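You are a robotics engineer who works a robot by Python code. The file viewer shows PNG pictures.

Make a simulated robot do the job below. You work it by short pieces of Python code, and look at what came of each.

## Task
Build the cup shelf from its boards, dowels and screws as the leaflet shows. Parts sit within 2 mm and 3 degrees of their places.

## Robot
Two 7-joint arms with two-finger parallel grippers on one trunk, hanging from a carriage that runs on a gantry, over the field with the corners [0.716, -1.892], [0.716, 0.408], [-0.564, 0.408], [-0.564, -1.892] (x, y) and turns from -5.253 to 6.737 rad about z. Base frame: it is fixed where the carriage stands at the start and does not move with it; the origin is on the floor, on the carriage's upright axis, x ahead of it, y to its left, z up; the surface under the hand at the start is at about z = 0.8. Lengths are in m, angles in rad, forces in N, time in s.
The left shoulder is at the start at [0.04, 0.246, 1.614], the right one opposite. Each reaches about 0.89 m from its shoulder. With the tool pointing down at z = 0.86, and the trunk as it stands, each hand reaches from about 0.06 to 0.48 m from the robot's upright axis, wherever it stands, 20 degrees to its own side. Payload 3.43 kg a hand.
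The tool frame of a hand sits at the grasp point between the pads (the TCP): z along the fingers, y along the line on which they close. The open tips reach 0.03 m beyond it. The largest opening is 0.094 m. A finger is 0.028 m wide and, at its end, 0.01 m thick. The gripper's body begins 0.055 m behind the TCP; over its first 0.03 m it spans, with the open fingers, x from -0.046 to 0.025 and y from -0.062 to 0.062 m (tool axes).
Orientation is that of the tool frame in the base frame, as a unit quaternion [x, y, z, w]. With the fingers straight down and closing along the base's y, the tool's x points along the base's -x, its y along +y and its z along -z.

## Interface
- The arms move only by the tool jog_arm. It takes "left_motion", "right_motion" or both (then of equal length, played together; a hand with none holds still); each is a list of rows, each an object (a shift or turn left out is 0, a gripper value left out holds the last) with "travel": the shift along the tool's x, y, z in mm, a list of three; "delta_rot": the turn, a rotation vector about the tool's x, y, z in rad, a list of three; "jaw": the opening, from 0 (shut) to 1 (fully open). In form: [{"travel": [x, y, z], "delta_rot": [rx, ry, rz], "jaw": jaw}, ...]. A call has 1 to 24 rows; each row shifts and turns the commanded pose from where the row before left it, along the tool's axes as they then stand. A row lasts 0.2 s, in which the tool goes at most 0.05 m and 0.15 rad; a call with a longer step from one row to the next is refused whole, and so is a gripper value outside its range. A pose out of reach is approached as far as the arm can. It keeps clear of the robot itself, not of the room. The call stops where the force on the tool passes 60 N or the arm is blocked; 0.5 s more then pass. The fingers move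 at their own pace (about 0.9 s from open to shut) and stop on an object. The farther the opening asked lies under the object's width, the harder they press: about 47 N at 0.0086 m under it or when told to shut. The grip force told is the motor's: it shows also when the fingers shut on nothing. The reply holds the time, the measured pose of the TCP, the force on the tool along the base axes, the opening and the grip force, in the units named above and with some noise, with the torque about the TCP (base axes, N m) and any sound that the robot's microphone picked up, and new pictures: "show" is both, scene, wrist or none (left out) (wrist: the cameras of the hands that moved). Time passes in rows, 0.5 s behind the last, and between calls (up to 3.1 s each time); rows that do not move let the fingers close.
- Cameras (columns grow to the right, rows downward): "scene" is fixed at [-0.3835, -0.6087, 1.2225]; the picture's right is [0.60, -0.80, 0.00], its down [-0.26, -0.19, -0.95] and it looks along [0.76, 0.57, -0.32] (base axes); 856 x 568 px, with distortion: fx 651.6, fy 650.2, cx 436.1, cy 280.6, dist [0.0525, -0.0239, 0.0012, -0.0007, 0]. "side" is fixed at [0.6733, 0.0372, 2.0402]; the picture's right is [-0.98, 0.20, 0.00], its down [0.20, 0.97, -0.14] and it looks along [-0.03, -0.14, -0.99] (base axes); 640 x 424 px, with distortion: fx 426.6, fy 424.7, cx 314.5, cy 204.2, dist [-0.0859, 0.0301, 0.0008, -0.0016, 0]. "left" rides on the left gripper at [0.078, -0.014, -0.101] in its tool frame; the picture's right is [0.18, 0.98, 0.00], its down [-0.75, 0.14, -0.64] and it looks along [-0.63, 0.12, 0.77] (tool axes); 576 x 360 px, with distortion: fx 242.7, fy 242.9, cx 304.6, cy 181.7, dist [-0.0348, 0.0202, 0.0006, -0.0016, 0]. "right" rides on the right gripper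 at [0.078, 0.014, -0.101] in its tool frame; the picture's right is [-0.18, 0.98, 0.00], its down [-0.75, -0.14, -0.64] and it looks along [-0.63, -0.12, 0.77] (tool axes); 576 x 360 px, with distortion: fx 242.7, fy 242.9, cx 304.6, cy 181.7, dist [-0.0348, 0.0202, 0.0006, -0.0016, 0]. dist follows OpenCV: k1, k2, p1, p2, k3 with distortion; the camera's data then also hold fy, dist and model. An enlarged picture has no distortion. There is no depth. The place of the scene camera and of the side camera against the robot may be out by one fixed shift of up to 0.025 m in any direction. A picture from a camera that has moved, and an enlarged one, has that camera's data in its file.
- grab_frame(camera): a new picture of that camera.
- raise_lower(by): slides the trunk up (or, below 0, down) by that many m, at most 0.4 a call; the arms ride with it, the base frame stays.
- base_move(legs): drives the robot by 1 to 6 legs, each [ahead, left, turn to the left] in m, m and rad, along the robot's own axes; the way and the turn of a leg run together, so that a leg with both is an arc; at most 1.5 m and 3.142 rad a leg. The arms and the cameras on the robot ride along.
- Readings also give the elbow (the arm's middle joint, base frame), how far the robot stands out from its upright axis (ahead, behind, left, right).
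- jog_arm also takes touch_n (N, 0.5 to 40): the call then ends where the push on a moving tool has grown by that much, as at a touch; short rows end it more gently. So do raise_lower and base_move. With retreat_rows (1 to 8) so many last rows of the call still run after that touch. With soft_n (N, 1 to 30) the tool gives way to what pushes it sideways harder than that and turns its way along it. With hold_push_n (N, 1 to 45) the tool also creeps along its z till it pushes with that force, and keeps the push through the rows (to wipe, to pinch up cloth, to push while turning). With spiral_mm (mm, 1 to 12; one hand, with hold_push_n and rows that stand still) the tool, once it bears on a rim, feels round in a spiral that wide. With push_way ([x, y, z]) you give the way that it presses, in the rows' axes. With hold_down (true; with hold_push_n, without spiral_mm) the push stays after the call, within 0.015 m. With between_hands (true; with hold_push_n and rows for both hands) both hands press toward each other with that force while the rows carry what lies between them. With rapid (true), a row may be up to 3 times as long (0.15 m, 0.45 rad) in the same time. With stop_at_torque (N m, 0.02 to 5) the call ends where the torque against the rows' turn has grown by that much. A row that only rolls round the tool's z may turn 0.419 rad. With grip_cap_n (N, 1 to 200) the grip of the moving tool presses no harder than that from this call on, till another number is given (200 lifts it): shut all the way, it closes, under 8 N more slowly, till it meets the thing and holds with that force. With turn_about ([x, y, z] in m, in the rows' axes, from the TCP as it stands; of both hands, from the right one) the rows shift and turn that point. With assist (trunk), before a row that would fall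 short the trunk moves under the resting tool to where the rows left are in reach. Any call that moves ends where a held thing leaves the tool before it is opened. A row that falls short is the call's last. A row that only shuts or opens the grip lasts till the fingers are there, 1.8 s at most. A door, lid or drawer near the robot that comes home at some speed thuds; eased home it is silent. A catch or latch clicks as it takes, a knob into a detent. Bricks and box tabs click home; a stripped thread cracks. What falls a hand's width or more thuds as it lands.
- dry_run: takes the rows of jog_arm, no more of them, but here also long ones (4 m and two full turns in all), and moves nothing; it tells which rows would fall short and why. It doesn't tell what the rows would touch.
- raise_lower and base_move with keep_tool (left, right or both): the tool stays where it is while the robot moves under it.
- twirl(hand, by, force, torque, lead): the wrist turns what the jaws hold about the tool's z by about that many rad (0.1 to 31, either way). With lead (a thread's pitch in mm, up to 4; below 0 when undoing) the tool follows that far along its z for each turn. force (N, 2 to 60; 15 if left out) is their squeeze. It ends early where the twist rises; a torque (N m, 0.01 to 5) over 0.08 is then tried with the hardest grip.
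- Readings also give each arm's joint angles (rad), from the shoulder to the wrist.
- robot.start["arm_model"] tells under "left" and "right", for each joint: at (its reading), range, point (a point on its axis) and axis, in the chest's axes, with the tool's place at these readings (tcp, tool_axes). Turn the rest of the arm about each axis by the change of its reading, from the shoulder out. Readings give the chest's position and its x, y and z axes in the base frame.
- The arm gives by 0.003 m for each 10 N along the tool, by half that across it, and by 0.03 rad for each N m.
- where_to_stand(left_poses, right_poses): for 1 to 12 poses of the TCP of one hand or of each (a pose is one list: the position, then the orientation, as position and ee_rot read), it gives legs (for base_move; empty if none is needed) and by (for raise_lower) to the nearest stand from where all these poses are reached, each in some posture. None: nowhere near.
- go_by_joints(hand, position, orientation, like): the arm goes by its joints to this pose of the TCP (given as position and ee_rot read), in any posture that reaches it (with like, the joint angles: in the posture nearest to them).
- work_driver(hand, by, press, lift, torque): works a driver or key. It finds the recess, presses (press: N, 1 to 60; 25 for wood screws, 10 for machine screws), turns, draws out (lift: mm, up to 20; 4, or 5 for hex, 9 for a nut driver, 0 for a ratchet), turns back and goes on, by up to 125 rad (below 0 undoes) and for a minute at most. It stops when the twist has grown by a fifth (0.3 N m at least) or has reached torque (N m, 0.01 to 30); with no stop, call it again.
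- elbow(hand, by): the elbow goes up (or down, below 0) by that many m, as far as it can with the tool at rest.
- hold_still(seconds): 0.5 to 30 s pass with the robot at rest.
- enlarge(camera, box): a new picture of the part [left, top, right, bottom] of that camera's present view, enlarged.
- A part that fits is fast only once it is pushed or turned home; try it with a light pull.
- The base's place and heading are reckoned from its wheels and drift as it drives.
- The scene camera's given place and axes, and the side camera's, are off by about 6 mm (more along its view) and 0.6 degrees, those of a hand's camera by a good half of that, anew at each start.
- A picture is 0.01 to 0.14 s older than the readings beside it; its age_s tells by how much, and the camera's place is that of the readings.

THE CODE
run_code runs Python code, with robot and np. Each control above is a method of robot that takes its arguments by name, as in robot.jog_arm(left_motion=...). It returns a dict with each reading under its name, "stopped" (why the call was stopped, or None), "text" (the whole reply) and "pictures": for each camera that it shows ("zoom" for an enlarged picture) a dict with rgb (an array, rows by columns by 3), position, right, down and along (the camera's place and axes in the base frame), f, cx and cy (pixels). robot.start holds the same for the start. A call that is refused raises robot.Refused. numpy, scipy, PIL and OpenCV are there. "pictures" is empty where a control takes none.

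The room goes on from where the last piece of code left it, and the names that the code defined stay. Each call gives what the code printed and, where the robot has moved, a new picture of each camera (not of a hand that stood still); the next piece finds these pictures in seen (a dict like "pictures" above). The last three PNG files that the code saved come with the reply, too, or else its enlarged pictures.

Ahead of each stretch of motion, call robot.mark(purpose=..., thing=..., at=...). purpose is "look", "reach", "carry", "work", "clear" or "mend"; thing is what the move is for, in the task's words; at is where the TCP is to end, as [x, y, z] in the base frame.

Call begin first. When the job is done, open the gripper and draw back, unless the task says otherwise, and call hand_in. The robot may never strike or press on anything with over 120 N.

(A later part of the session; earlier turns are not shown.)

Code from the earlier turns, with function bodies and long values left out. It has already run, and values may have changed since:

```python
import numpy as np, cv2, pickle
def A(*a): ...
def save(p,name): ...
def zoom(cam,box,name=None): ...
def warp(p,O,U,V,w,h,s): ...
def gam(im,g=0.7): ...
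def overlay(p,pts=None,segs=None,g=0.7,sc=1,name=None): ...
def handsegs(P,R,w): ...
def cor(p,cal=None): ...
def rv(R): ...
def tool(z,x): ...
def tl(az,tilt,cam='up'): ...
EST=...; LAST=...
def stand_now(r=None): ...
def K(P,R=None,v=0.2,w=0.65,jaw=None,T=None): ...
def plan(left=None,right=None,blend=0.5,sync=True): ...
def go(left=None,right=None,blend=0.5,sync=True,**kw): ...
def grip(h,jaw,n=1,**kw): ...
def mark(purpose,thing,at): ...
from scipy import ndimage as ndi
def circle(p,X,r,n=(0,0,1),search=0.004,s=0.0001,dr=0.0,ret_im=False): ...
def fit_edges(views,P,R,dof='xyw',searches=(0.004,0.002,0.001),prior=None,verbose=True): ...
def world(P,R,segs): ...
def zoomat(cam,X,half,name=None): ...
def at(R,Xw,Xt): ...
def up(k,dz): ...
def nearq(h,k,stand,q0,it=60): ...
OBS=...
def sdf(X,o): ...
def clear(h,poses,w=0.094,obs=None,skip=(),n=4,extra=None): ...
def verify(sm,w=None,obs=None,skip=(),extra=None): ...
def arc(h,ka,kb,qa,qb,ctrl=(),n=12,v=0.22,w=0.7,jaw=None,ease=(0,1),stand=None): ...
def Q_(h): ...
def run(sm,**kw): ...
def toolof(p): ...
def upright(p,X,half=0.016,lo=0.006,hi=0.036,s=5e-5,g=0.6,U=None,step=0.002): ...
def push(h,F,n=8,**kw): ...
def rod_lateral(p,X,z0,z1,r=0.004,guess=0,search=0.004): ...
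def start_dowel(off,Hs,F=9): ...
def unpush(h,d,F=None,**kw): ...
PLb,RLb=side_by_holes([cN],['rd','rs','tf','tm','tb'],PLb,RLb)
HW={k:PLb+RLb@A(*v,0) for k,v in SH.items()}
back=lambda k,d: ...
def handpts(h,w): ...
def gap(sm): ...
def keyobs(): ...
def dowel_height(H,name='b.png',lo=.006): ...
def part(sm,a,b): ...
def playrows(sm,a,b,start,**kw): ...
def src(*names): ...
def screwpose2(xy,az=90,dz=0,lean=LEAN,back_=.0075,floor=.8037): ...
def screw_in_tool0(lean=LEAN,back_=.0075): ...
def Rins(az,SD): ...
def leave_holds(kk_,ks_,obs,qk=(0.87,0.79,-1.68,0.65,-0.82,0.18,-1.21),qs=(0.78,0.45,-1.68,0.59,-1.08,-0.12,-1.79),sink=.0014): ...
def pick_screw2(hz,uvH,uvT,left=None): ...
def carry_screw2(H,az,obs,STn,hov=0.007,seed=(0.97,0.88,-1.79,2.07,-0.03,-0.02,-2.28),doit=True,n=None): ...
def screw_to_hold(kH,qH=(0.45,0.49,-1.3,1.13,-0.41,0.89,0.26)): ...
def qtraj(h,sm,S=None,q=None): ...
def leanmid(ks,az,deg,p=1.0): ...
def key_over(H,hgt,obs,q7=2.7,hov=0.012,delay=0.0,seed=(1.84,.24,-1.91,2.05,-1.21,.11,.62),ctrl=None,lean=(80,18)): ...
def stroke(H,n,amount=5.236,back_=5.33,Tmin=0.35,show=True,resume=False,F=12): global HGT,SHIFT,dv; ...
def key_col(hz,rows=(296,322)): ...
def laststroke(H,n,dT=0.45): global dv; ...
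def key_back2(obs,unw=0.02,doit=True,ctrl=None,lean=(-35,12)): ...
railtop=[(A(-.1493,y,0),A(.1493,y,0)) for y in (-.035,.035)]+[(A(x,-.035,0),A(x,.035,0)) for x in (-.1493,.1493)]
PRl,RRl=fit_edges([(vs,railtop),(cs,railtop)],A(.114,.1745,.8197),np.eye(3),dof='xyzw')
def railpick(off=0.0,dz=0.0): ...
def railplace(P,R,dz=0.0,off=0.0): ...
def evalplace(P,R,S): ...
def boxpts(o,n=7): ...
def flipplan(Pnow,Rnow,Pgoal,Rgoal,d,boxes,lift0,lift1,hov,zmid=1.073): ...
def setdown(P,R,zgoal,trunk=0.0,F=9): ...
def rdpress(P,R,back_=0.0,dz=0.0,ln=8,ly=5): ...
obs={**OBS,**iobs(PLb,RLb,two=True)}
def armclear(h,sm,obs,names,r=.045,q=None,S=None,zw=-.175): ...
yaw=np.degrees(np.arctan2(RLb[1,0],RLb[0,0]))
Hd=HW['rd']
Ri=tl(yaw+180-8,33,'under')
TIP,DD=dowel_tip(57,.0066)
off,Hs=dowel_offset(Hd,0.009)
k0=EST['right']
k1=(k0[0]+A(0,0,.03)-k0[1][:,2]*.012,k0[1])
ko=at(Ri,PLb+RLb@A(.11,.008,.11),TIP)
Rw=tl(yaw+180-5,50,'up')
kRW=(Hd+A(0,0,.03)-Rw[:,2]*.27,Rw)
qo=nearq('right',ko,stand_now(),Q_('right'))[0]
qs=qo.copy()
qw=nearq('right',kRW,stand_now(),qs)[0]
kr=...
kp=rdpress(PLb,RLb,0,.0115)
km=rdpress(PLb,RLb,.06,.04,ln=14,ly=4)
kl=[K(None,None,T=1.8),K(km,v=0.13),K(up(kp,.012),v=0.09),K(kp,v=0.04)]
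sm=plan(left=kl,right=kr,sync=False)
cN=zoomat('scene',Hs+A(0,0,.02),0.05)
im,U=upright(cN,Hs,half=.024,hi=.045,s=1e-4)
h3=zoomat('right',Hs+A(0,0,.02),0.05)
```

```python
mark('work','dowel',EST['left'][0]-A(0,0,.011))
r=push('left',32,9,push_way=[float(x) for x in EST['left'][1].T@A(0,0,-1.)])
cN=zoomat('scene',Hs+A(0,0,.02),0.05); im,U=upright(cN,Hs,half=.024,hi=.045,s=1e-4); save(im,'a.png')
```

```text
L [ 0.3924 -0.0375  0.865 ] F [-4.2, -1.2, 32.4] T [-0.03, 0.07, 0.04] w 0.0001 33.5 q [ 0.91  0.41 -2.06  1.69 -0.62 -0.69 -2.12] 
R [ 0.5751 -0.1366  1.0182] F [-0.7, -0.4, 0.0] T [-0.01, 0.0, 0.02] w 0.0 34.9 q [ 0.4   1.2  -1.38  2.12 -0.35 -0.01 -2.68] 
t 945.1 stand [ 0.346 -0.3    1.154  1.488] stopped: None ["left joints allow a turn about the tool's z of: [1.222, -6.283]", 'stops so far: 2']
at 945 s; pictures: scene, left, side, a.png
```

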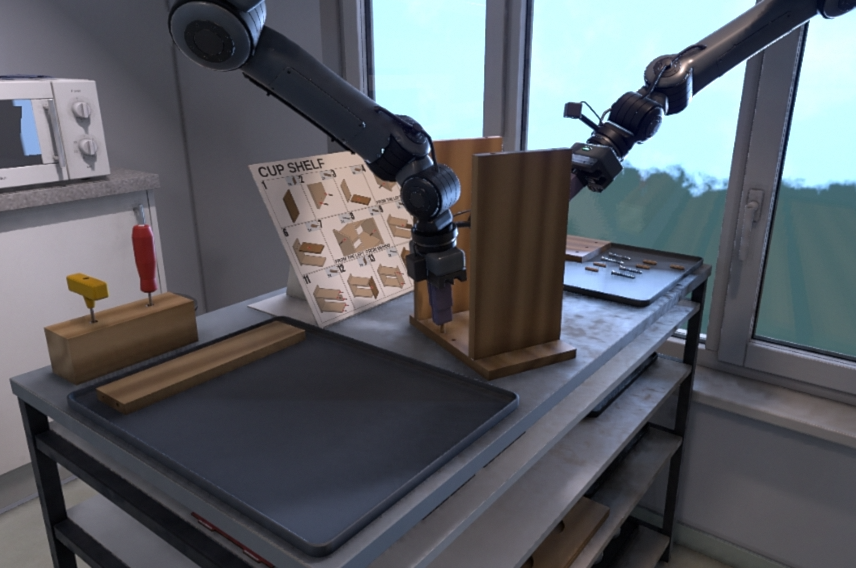

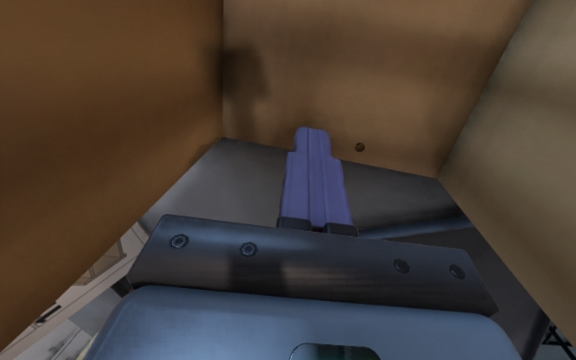

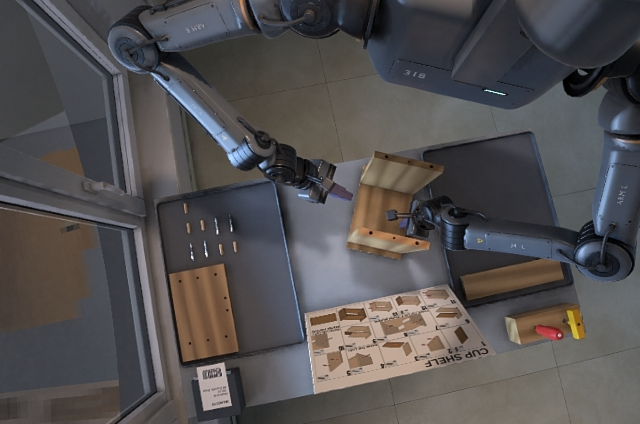

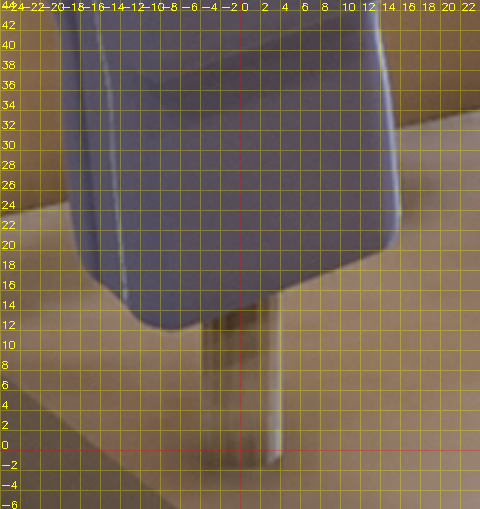

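```python
mark('clear','dowel',EST['left'][0]+A(0,0,.016)); r=unpush('left',RLb@A(-.004,0,.016)); dowel_height(Hs,'a.png')
def railpick(dz=0.0,dy=0.0,P=None,R=None):
    P=PRl if P is None else P; R=RRl if R is None else R
    return (P+R@A(0,dy,-.0142+.03+dz),tool(A(0,0,-1.),R[:,0]))
kq=railpick(.034,-.001); k0=EST['left']; km=rdpress(PLb,RLb,.09,.05,ln=8,ly=2)
qm=nearq('left',km,stand_now(),Q_('left'))[0]; qq_=nearq('left',kq,stand_now(),(0.61,0.95,-1.48,1.33,-0.72,-0.32,-2.5))[0]
ks=[K(km,v=0.16)]+arc('left',km,up(kq,.02),qm,qq_,ctrl=[km[0]+RLb@A(-.08,0,.02),kq[0]+A(.03,-.03,.06)],w=0.7,jaw=0.87)+[K(kq,v=0.08)]
sm=plan(left=ks); verify(sm,obs=obs,w={'left':.082}); print(clear('left',sm['left'][0][:5],.002,obs),armclear('left',sm,obs,('shelfB','shelfT','leaflet','red')),qq_,sm['left'][1])
```

```text
L [ 0.3899 -0.037   0.8826] F [1.0, -0.6, -0.2] T [-0.01, -0.03, 0.0] w 0.0001 34.0 q [ 0.93  0.44 -2.05  1.75 -0.67 -0.71 -2.08]  off [ 1.2 -1.1  1.6] mm [-1.  6.  2.] mrad
R [ 0.5753 -0.1367  1.0188] F [0.2, -0.1, 1.4] T [-0.01, 0.01, 0.01] w 0.0 35.3 q [ 0.4   1.21 -1.38  2.13 -0.35 -0.02 -2.67]  off [ 0.4 -0.3  1.1] mm [-0. -2. -0.] mrad
t 946.2 stand [ 0.347 -0.301  1.154  1.486] stopped: None ["left joints allow a turn about the tool's z of: [1.222, -6.283]", 'stops so far: 2']
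left 13 rows; margin 0.46 at 7 q end [ 1.06  0.98 -2.1   1.51 -0.6  -0.22 -2.24] elbow z min 1.29
     [(0.0096, 'fingers', 'shelfB', 0), (0.0121, 'tips', 'shelfB', 0), (0.0137, 'body', 'shelfB', 1), (0.0199, 'tips', 'tray1', 12)]
[(0.0137, 'body', 'shelfB', 1), (0.0242, 'wrist', 'shelfB', 0), (0.0251, 'wrist', 'shelfT', 0), (0.0302, 'cam', 'shelfB', 3)] (0.039, 'shelfB', 0) [ 0.6029  1.0367 -1.4058  1.4752 -0.8097 -0.3679 -2.4794] [None, None, None, None, 0.87, 0.87, 0.87, 0.87, 0.87, 0.87, None, None, None]
at 946 s; pictures: scene, left, side, a.png
```

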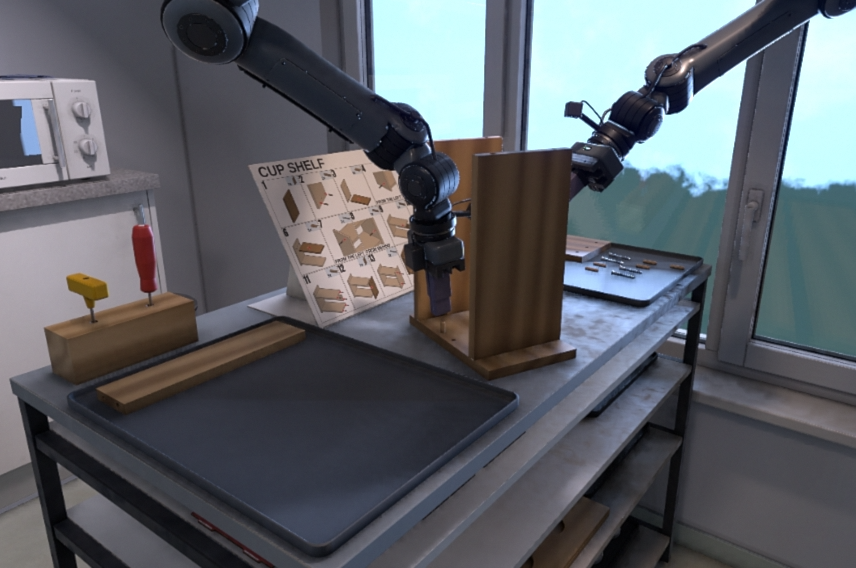

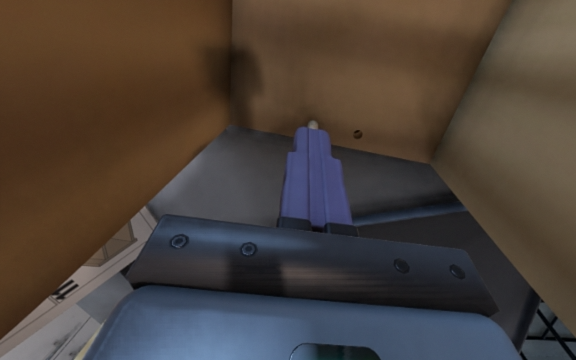

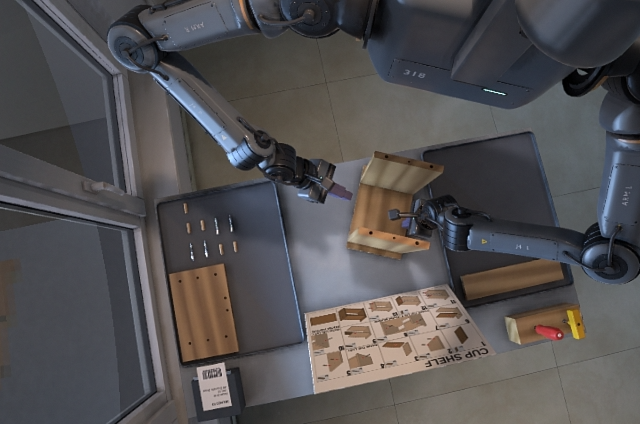

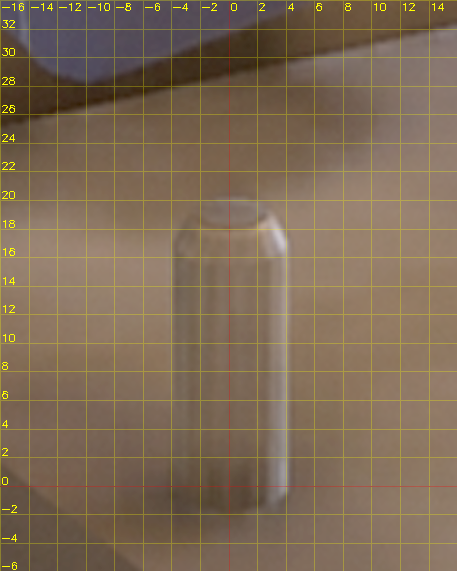

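```python
mark('reach','rail',railpick()[0]); r=run(sm)
hz=zoom('left',[130,0,480,220]); P,R=toolof(hz); dE=EST['left'][0]-P
railmid=[(A(-.06,y,0),A(.075,y,0)) for y in (-.035,.035)]
Pr,Rr=fit_edges([(hz,railmid)],PRl,RRl,dof='yw',searches=(0.005,0.002,0.001))
overlay(cor(hz),segs=world(Pr,Rr,railtop)+[(A(.05,y,.8145),A(.2,y,.8145)) for y in (.228,)],name='a.png'); print(dE)
cz=zoomat('scene',PRl+A(0,0,.02),0.09); overlay(cor(cz),segs=handsegs(P,R,LAST['left_grip_width']),name='b.png')
```

```text
L [0.1137 0.1742 0.8688] F [0.4, 0.5, -0.8] T [-0.01, 0.0, -0.04] w 0.0813 0.1 q [ 1.04  0.98 -2.08  1.49 -0.6  -0.22 -2.25]  off [-0.1  1.1 -0.1] mm [  2.   4. -10.] mrad
R [ 0.5754 -0.1368  1.0189] F [-0.3, -0.1, 0.0] T [-0.03, 0.0, 0.04] w 0.0 35.4 q [ 0.4   1.2  -1.38  2.12 -0.35 -0.01 -2.68]  off [ 0.1 -0.2  0.2] mm [-0. -1. -0.] mrad
t 949.3 stand [ 0.347 -0.301  1.154  1.49 ] stopped: None ["left joints allow a turn about the tool's z of: [0.873, -6.283]", 'stops so far: 2']
fit [0.1138 0.1728 0.8191] rpy [0.   0.   0.06] n 62 inl 1.0 med px 0.21
[-0.0008 -0.0002  0.0007]
at 949 s; pictures: scene, left, side, a.png, b.png
```

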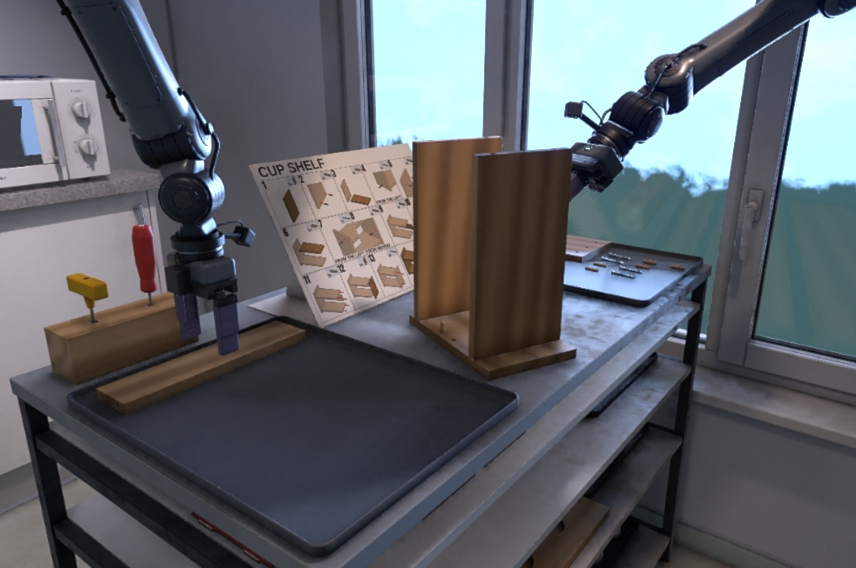

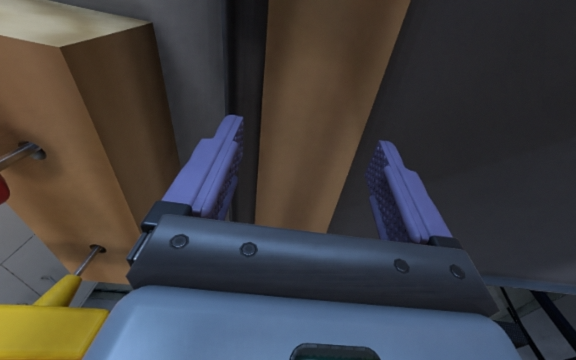

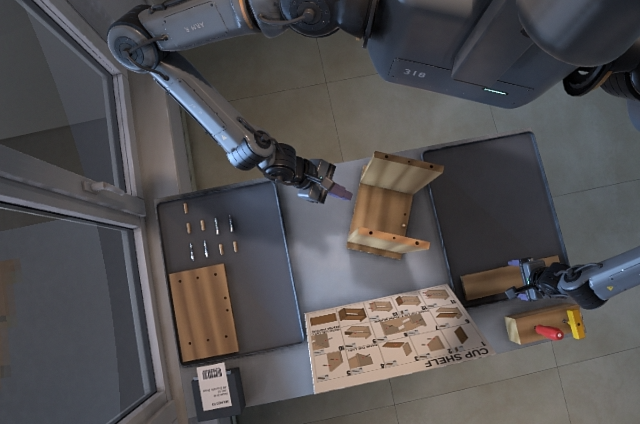

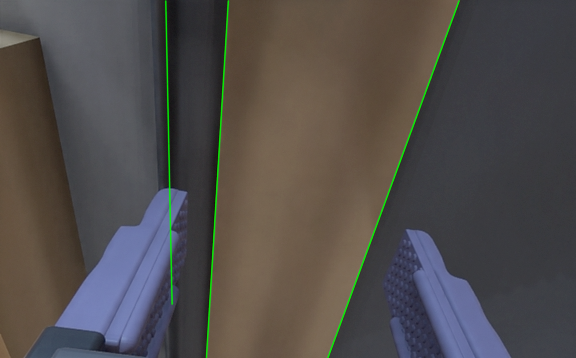

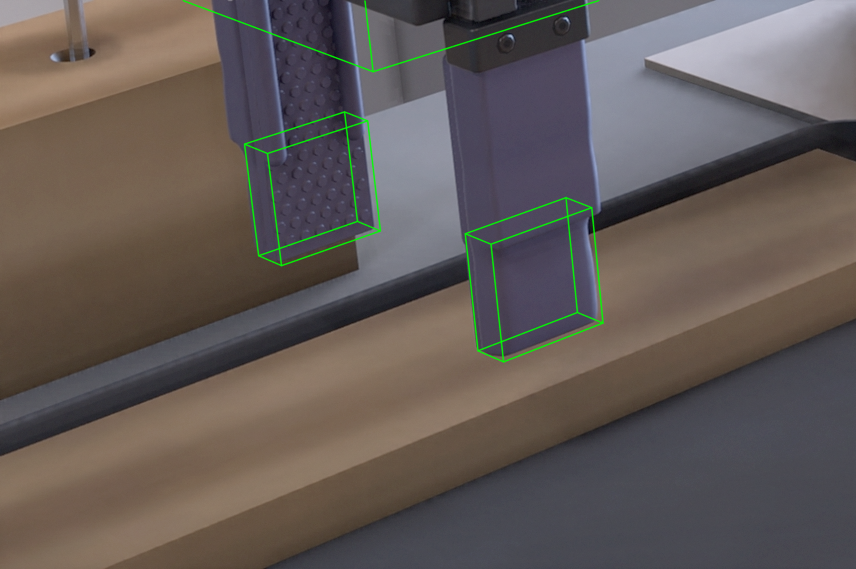

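```python
kq=railpick(0,-.0005,Pr+dE*A(1,1,0),Rr); kq=(A(.1138,kq[0][1],.8037+.03),kq[1])
r=go(left=[K(up(kq,.006),v=0.05,w=0.2),K(up(kq,-.005),v=0.008)],blend=0.2,touch_n=3,check=False); print(EST['left'][0]-kq[0])
r=grip('left',0.0)
hz=zoom('left',[130,0,480,220]); P,R=toolof(hz)
Pr2,Rr2=fit_edges([(hz,[(A(-.04,y,0),A(.07,y,0)) for y in (-.035,.035)])],Pr,Rr,dof='yzvw',searches=(0.004,0.002,0.001))
overlay(cor(hz),segs=world(Pr2,Rr2,railtop),name='a.png'); print(R.T@(Pr2-P),np.degrees(rv(R.T@tool(-Rr2[:,2],Rr2[:,0]))))
cs=cor(zoomat('scene',A(.114,.174,.81),0.17)); vs=cor(zoomat('side',A(.114,.19,.81),0.19))
Pr3,Rr3=fit_edges([(vs,railtop),(cs,railtop)],PRl,RRl,dof='xyzw'); overlay(cs,segs=world(Pr3,Rr3,railtop)+handsegs(P,R,LAST['left_grip_width']),name='b.png')
```

```text
L [0.1132 0.1726 0.8342] F [0.5, -0.5, -0.1] T [-0.06, 0.03, 0.01] w 0.0813 0.2 q [ 0.97  0.91 -2.08  1.38 -0.53 -0.19 -2.25]  off [-0.6  0.6  5.5] mm [ 4. -2.  5.] mrad
R [ 0.5753 -0.1369  1.0189] F [-0.7, 0.8, -0.5] T [-0.02, -0.01, -0.01] w 0.0 35.7 q [ 0.4   1.2  -1.38  2.12 -0.35 -0.01 -2.68]  off [-0.  -0.1  0. ] mm [-0. -0. -0.] mrad
t 952.0 stand [ 0.347 -0.301  1.154  1.49 ] stopped: stopped in row 9 (left hand): the force on the tool changed by as much as was asked; the commanded pose now lies on the row's line, as far along as the tool got ["left joints allow a turn about the tool's z of: [0.873, -6.283]", 'stops so far: 2', "stopped in row 9 (left hand): the force on the tool changed by as much as was asked; the commanded pose now lies on the row's line, as far along as the tool got"]
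[-0.0006  0.0006  0.0005]
L [0.113  0.1721 0.834 ] F [-0.6, -0.2, -0.6] T [-0.08, 0.09, 0.01] w 0.0696 46.8 q [ 0.97  0.91 -2.08  1.38 -0.53 -0.19 -2.25]  off [-0.3 -1.  -0.4] mm [0. 0. 0.] mrad
R [ 0.5754 -0.1369  1.0189] F [-0.9, 0.3, 0.5] T [0.03, 0.02, -0.02] w 0.0 35.4 q [ 0.4   1.2  -1.38  2.12 -0.35 -0.01 -2.68]  off [ 0.1 -0.   0. ] mm [-0. -0. -0.] mrad
t 953.2 stand [ 0.347 -0.301  1.154  1.49 ] stopped: None ["left joints allow a turn about the tool's z of: [0.873, -6.283]", 'stops so far: 2']
fit [0.1138 0.1721 0.8194] rpy [-0.   -0.04  0.06] n 63 inl 0.95 med px 0.08
[-0.0016 -0.0001  0.0146] [-0.2706 -0.1794  0.3772]
fit [0.1138 0.1731 0.8191] rpy [ 0.    0.   -0.02] n 193 inl 0.9 med px 0.31
at 953 s; pictures: scene, left, side, a.png, b.png
```

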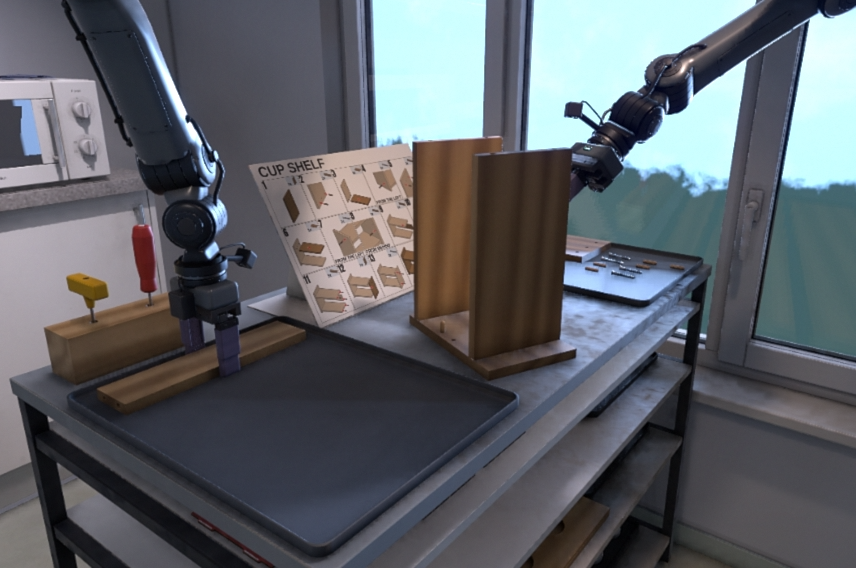

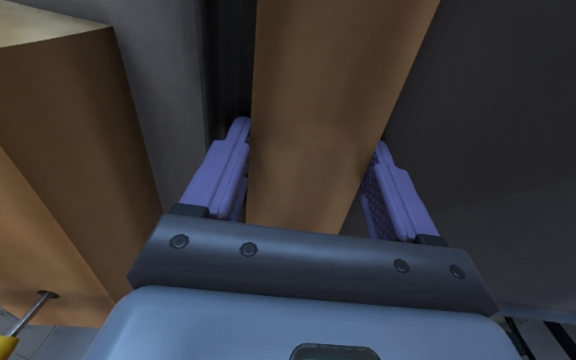

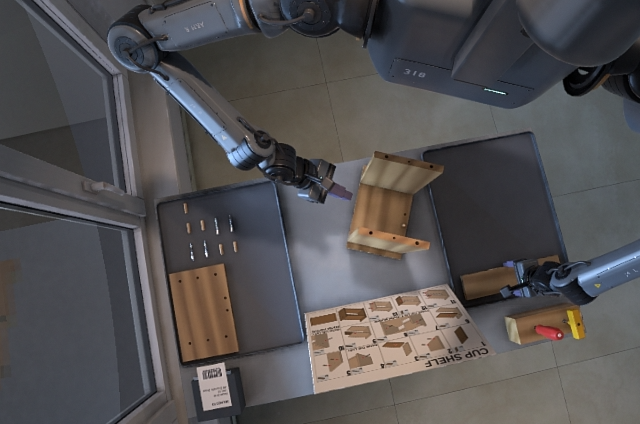

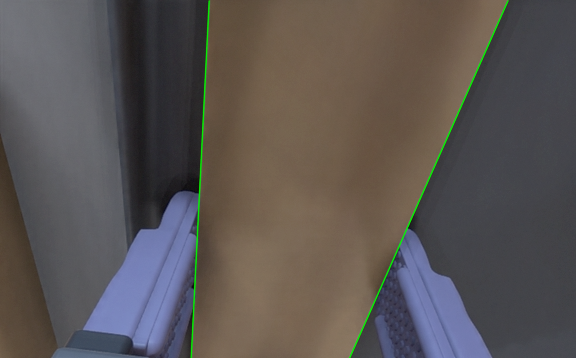

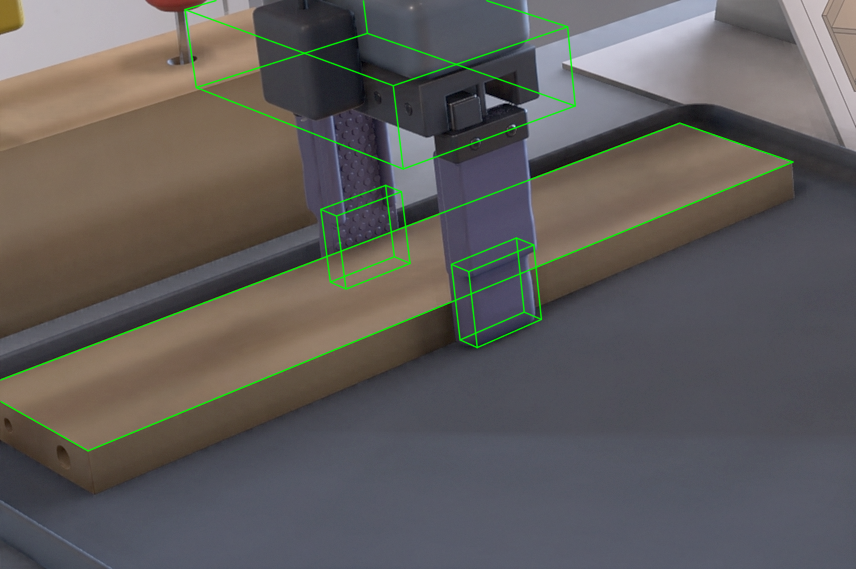

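```python
RAILT=(A(.1498,-.0001,.0226),np.array([[0,0,1.],[0,1,0],[-1,0,0]]).T@np.eye(3))   # rail frame in the tool: columns x,y,z
RAILT=(RAILT[0],np.column_stack([A(0,0,1.),A(0,1.,0),A(-1.,0,0)])); print(np.linalg.det(RAILT[1]))
def railtool(Pf,Rf): R=Rf@RAILT[1].T; return (Pf-R@RAILT[0],R)
railld=boxpts((A(.0005,0,.0226),np.eye(3),A(.1493,.035,.008)),n=9)
kh=railtool(PLb+RLb@A(-.068,.0105,.026),RLb); kb=up(back(kh,.07),.012); k0=EST['left']; k1=up(k0,.05)
qh=nearq('left',kb,stand_now(),(0.38,0.7,-1.66,1.27,0.14,1.,0.45))[0]; print(qh)
ob2={k:v for k,v in obs.items() if k!='rail'}; ob2['dowel']=(Hs+A(0,0,.0095),np.eye(3),A(.004,.004,.0095))
ks=[K(k1,v=0.1)]+arc('left',k1,kb,Q_('left'),qh,ctrl=[k1[0]+A(0,-.09,.12),kb[0]+RLb@A(-.10,-.03,.04)],w=0.72,n=16)+[K(up(back(kh,.01),.006),v=0.08),K(kh,v=0.04)]
sm=plan(left=ks); verify(sm,obs=ob2,w={'left':.07},extra={'left':railld})
for nm in ob2:
    c=clear('left',sm['left'][0][3:],.07,{nm:ob2[nm]},extra=railld)[0]
    if c[0]<0.07: print(c)
print(gap(sm))
```

```text
1.0
[ 0.2426  0.986  -1.3087  1.5748 -0.2681  0.9832  0.238 ]
left 32 rows; margin 0.49 at 0 q end [ 0.42  0.86 -1.62  1.57  0.04  0.87  0.41] elbow z min 1.27
     [(-0.0111, 'load', 'tray1', 0), (-0.0103, 'tips', 'tray1', 0), (-0.0056, 'load', 'rail', 0), (-0.0024, 'tips', 'rail', 0)]
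(0.0314, 'load', 'rail', 0)
(0.0314, 'load', 'rail', 0)
(0.0314, 'load', 'rail', 0)
(0.0314, 'load', 'rail', 0)
(0.0314, 'load', 'rail', 0)
(0.0314, 'load', 'rail', 0)
(0.0314, 'load', 'rail', 0)
(0.0314, 'load', 'rail', 0)
(0.0314, 'load', 'rail', 0)
(0.0314, 'load', 'rail', 0)
(0.026, 'load', 'sideL', 28)
(0.0314, 'load', 'rail', 0)
(0.0314, 'load', 'rail', 0)
(0.007, 'load', 'dowel', 28)
(0.161, 31)
at 953 s; pictures: none, as the robot has not moved
```

```python
OBS.pop('rail'); obs.pop('rail',None)
def clearall(h,poses,w,obs,extra=None,lim=0.07):
    pts=np.vstack(list(handpts(h,w).values())+([extra] if extra is not None else [])); out={}
    X=np.array([pts@R.T+P for P,R in poses])
    for nm,o in obs.items():
        d=sdf(X.reshape(-1,3),o).reshape(len(poses),-1).min(1)
        if d.min()<lim: out[nm]=(round(float(d.min()),3),int(d.argmin()))
    return out
print(clearall('left',sm['left'][0][3:],.07,ob2,railld))
```

```text
{'table': (0.041, 28), 'tray1': (0.031, 0), 'leaflet': (0.044, 0), 'block': (0.063, 0), 'sideL': (0.026, 28), 'shelfB': (0.033, 28), 'shelfT': (0.033, 28), 'dowel': (0.007, 28)}
at 953 s; pictures: none, as the robot has not moved
```

```python
mark('carry','rail',kh[0]-A(0,0,.026)); r=run(sm)
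L_=.2985
railE_scene=[(A(-.008,y,.004),A(-.008,y,.10)) for y in (-.035,.035)]+[(A(-.008,y,.2),A(-.008,y,L_-.004)) for y in (-.035,.035)]+[(A(-.008,-.033,0),A(-.008,.033,0)),(A(-.008,-.033,L_),A(-.008,.033,L_)),(A(.008,-.035,.004),A(.008,-.035,.10)),(A(.008,-.035,.2),A(.008,-.035,L_-.004))]
railE_top=[(A(x,-.033,L_),A(x,.033,L_)) for x in (-.008,.008)]+[(A(-.007,y,L_),A(.007,y,L_)) for y in (-.035,.035)]
railE_front=[(A(.008,-.033,0),A(.008,.033,0))]+[(A(.008,y,.002),A(.008,y,.11)) for y in (-.035,.035)]
P,R=EST['left']; Pf,Rf=P+R@RAILT[0],R@RAILT[1]
cz=zoomat('scene',Pf+A(0,0,.14),0.26); sz=zoomat('side',Pf+A(0,0,L_),0.12); rz=zoom('right',[220,0,400,112])
overlay(cor(cz),segs=world(Pf,Rf,railE_scene),name='a.png'); overlay(cor(sz),segs=world(Pf,Rf,railE_top),name='b.png'); overlay(cor(rz),segs=world(Pf,Rf,railE_front),name='c.png')
```

```text
L [ 0.3714 -0.044   0.9925] F [-0.2, -0.6, -2.3] T [0.02, 0.04, -0.01] w 0.0696 46.9 q [ 0.4   0.87 -1.58  1.58  0.    0.86  0.39]  off [1.7 0.9 1.7] mm [-4.  1. -5.] mrad
R [ 0.5753 -0.1369  1.0189] F [-0.2, 0.8, -0.1] T [-0.02, 0.02, -0.04] w 0.0 35.8 q [ 0.4   1.2  -1.38  2.12 -0.35 -0.01 -2.68]  off [-0.  -0.1 -0. ] mm [-0. -0. -0.] mrad
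t 960.3 stand [ 0.346 -0.3    1.154  1.488] stopped: None ["left joints allow a turn about the tool's z of: [4.014, -3.316]", 'stops so far: 2']
at 960 s; pictures: scene, left, side, a.png, b.png, c.png
```

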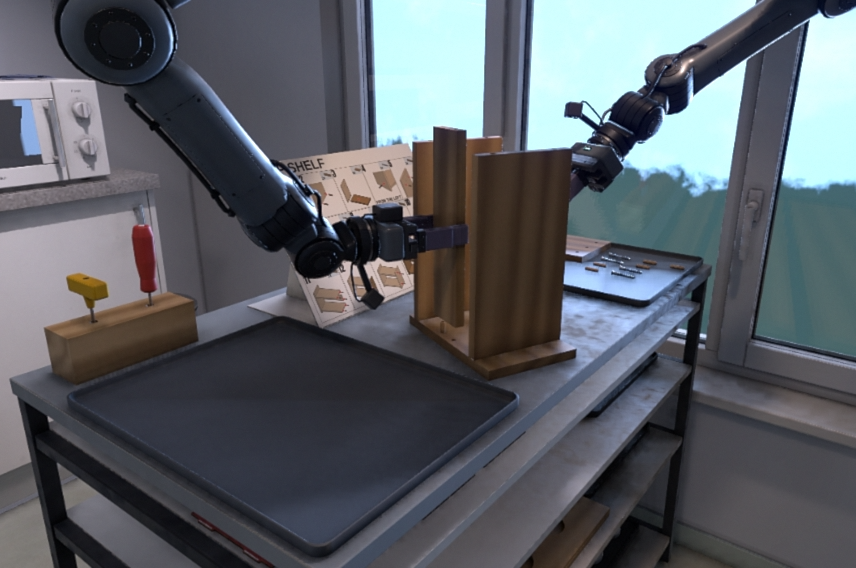

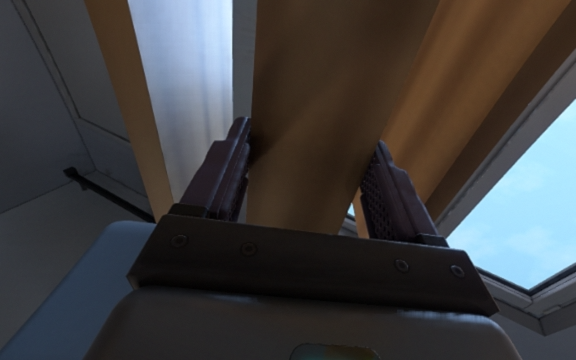

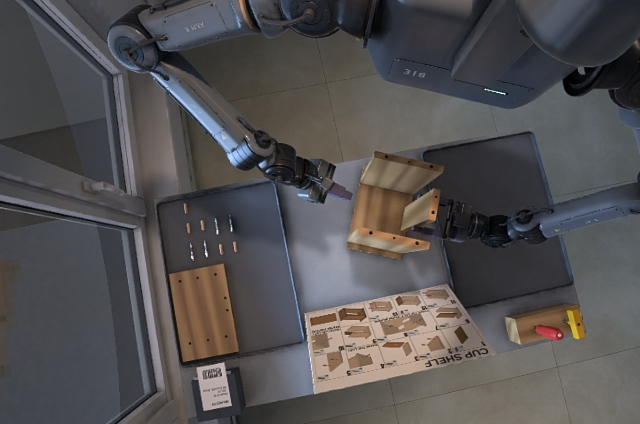

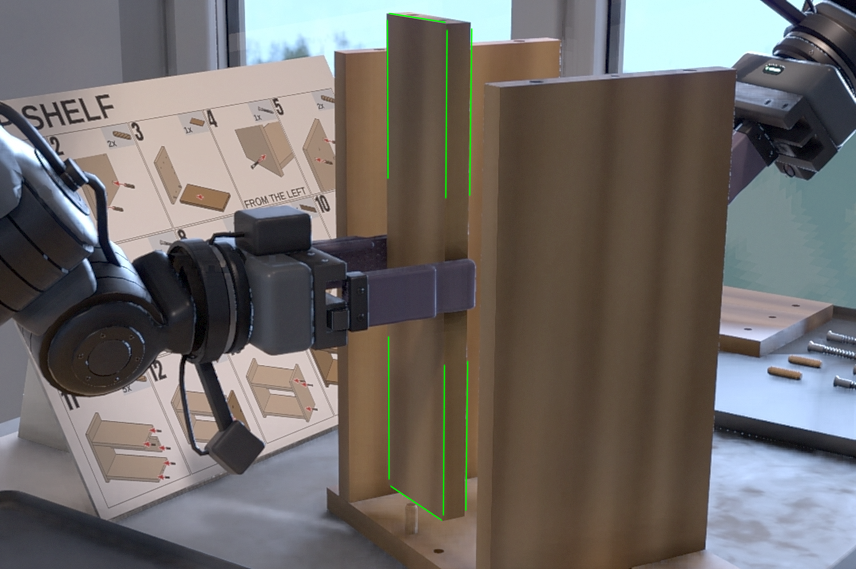

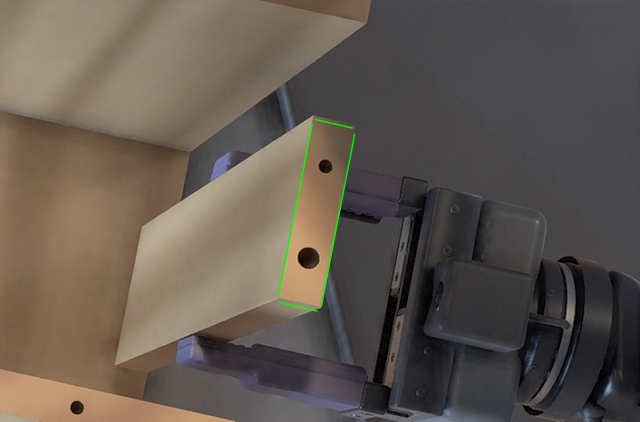

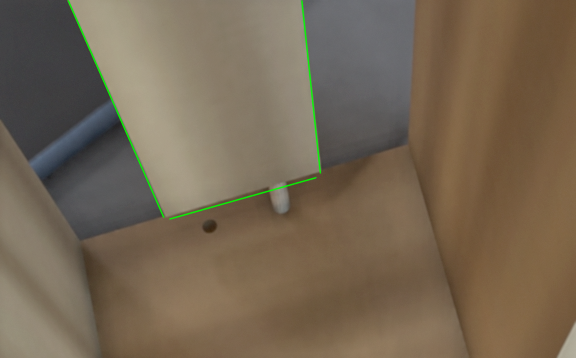

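```python
def measure_rail(Pf,Rf,show=True):
    cz=zoomat('scene',Pf+A(0,0,.14),0.26); cb=zoomat('scene',Pf+A(0,0,.02),0.07); sz=zoomat('side',Pf+A(0.0,0,.2),0.1); rz=zoom('right',[235,10,365,91])
    bot=[(A(-.008,y,.003),A(-.008,y,.05)) for y in (-.035,.035)]+[(A(-.008,-.033,0),A(-.008,.033,0)),(A(.008,-.035,.003),A(.008,-.035,.05))]
    Pn,Rn=fit_edges([(cz,railE_scene),(cb,bot),(sz,railE_top+[(A(.008,-.033,0),A(.008,.033,0))])],Pf,Rf,dof='xyzuvw',searches=(0.003,0.0015,0.0008))
    print('rail in side frame',np.round(RLb.T@(Pn-PLb)*1e3,2),'turn',np.round(np.degrees(rv(RLb.T@Rn)),2))
    # right camera: the rail's two edges against the pilot hole and the dowel
    q=cor(rz); Hr=circle(rz,HW['rs'],0.0035,search=0.004); d=Hr-HW['rs']; print('right cam sees rs off by',np.round(RLb.T@d*1e3,2))
    Pq,Rq=fit_edges([(rz,[(A(.008,y,.002),A(.008,y,.05)) for y in (-.035,.035)])],Pn+d,Rn,dof='y',searches=(0.003,0.0015,0.0008),verbose=False)
    print('by right cam, rail y is off the fit by',round(float(RLb[:,1]@(Pq-d-Pn))*1e3,2))
    if show: overlay(cor(cb),segs=world(Pn,Rn,bot),pts=[HW['rd']+A(0,0,.019),HW['rs']],name='a.png'); overlay(q,segs=world(Pq,Rq,railE_front),pts=[Hr,HW['rd']+d+A(0,0,.0),HW['rd']+d+A(0,0,.019)],name='b.png')
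    return Pn,Rn,cb
Pf,Rf,cb=measure_rail(Pf,Rf)
lat,U,w=rod_lateral(cb,HW['rd'],.004,.014); print('dowel lateral',lat*1e3,w*1e3,'U in side frame',RLb.T@U); Hq=circle(cb,HW['rs'],.0035,search=.003); print('rs by scene',RLb.T@(Hq-HW['rs'])*1e3,(Hq-HW['rs'])@U*1e3)
sz=zoomat('side',Pf+A(0,0,L_),0.05)
for y,rr in ((.0175,.004),(-.0175,.0025)):
    X=Pf+Rf@A(0,y,L_); print('top hole',Rf.T@(circle(sz,X,rr,search=.003)-X)*1e3)
```

```text
fit [ 0.3934 -0.0522  0.8421] rpy [  0.07  -0.23 -24.12] n 496 inl 0.94 med px 0.23
rail in side frame [-65.96  13.64  27.13] turn [ 0.07 -0.23 -0.01]
right cam sees rs off by [-2.03 -0.36  0.  ]
by right cam, rail y is off the fit by -1.46
dowel lateral -0.02499999999999898 8.05 U in side frame [ 0.8708 -0.4916  0.    ]
rs by scene [0.4251 0.5189 0.    ] 0.11504728028611537
top hole [ 0.0558 -1.8376  0.0019]
top hole [ 0.1879 -1.888   0.0014]
at 960 s; pictures: a.png, b.png
```

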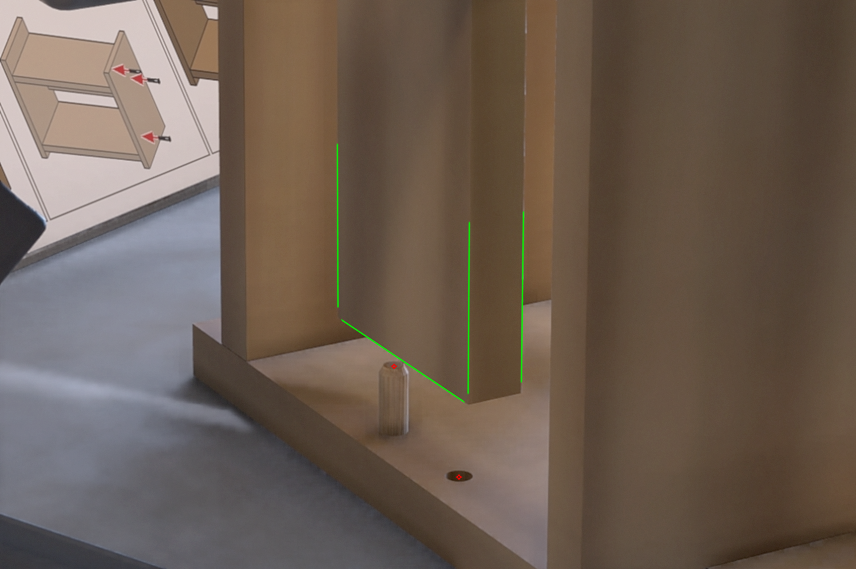

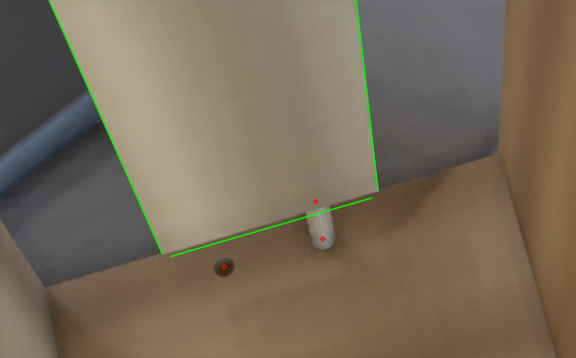

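```python
s=1e-4; im=warp(cor(sz),Pf+Rf@A(-.02,.045,L_),Rf[:,0],-Rf[:,1],400,900,s); im=gam(im)
im=np.ascontiguousarray(im)
for y in (-.035,.035,.0175,-.0175): cv2.line(im,(0,int((.045-y)/s)),(60,int((.045-y)/s)),(0,255,0),1); cv2.line(im,(340,int((.045-y)/s)),(400,int((.045-y)/s)),(0,255,0),1)
for x in (-.008,.008): cv2.line(im,(int((x+.02)/s),0),(int((x+.02)/s),60),(0,255,0),1); cv2.line(im,(int((x+.02)/s),840),(int((x+.02)/s),900),(0,255,0),1)
save(np.ascontiguousarray(np.rot90(im)),'a.png')
g=np.log(im[:,130:270].astype(float)+10); prof=np.linalg.norm(ndi.gaussian_filter1d(g.mean(1),2,axis=0,order=1),axis=1)
for a,b in ((60,140),(760,840)): j=a+prof[a:b].argmax(); print('edge y',(.045-j*s)*1e3)
rz=zoom('right',[255,30,351,90]); q=cor(rz); Hr=circle(rz,HW['rs'],0.0035,search=0.004); d=Hr-HW['rs']
im=gam(warp(q,PLb+d+RLb@A(-.068,-.04,.06),RLb[:,1],A(0,0,-1.),1000,700,s)); im=np.ascontiguousarray(im)
for y in np.arange(-.04,.06,.005): cv2.line(im,(int((y+.04)/s),0),(int((y+.04)/s),700),(255,255,0),1); cv2.putText(im,'%d'%round(y*1e3),(int((y+.04)/s)+2,12),0,.4,(255,255,0))
save(im,'b.png')
```

```text
edge y 32.5
edge y -37.3
at 960 s; pictures: a.png, b.png
```

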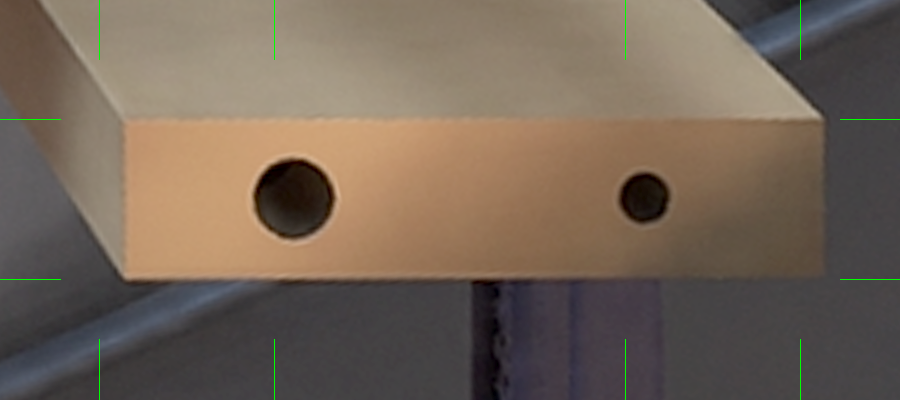

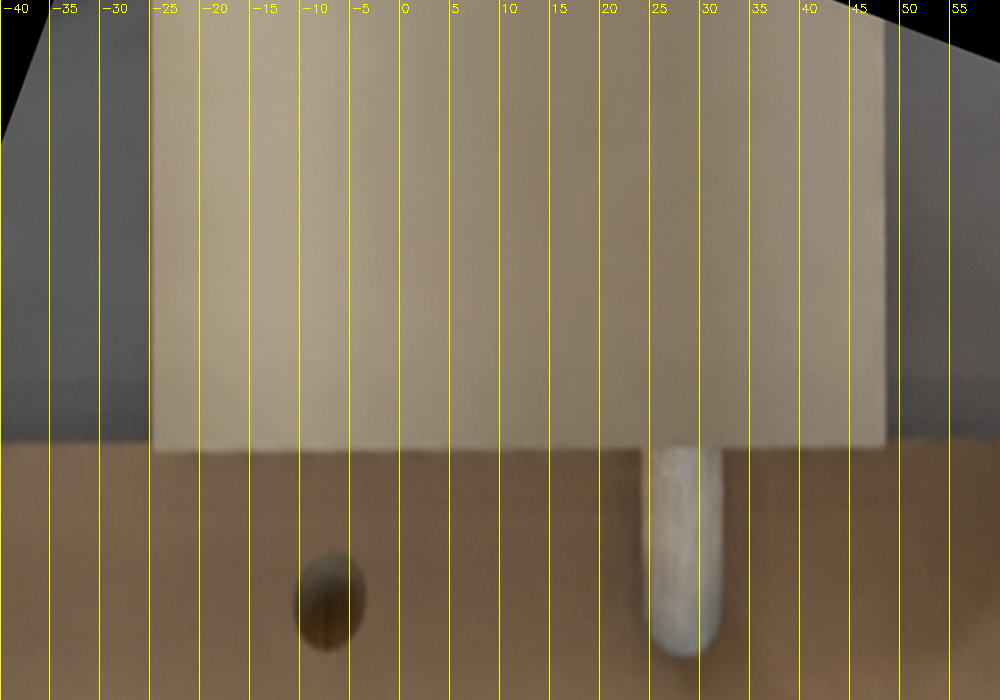

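```python
P,R=EST['left']; Pa=P+RLb@A(-.0011,-.0019,0); mark('work','rail',Pa-A(0,0,.0277))
r=go(left=[K(Pa-A(0,0,.005),R,v=0.015),K(Pa-A(0,0,.032),R,v=0.009)],blend=0.2,touch_n=20,check=False)
print('went',RLb.T@(EST['left'][0]-P)*1e3)
Pf0=PLb+RLb@A(-.068,.010,.0277+EST['left'][0][2]-P[2])
cb=zoomat('scene',Pf0+A(0,0,.02),0.07); bot=[(A(-.008,y,.003),A(-.008,y,.05)) for y in (-.035,.035)]+[(A(-.008,-.033,0),A(-.008,.033,0)),(A(.008,-.035,.003),A(.008,-.035,.05))]
Pn,Rn=fit_edges([(cb,bot)],Pf0,RLb,dof='zw',searches=(0.003,0.0015,0.0008)); overlay(cor(cb),segs=world(Pn,Rn,bot),name='a.png'); print(Pn[2]-.815)
```

```text
L [ 0.3692 -0.0463  0.9728] F [-0.1, 1.7, -2.1] T [0.02, -0.03, 0.01] w 0.0695 46.6 q [ 0.38  0.82 -1.58  1.49  0.01  0.91  0.38]  off [-0.4 -1.  12.3] mm [-3. -7.  4.] mrad
R [ 0.5753 -0.1369  1.0191] F [0.1, -0.7, 0.1] T [0.0, -0.01, 0.04] w 0.0 35.5 q [ 0.4   1.2  -1.38  2.12 -0.35 -0.01 -2.68]  off [-0.   0.1  0.3] mm [-0. -0. -0.] mrad
t 963.8 stand [ 0.346 -0.3    1.154  1.488] stopped: stopped in row 15 (left hand): the force on the tool changed by as much as was asked; the commanded pose now lies on the row's line, as far along as the tool got ["left joints allow a turn about the tool's z of: [4.014, -3.491]", 'stops so far: 2', "stopped in row 15 (left hand): the force on the tool changed by as much as was asked; the commanded pose now lies on the row's line, as far along as the tool got"]
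went [ -1.0684  -2.9981 -19.7   ]
fit [ 0.39   -0.0547  0.8238] rpy [  0.     0.   -24.35] n 122 inl 0.93 med px 0.34
0.00880952642413002
at 964 s; pictures: scene, left, side, a.png
```

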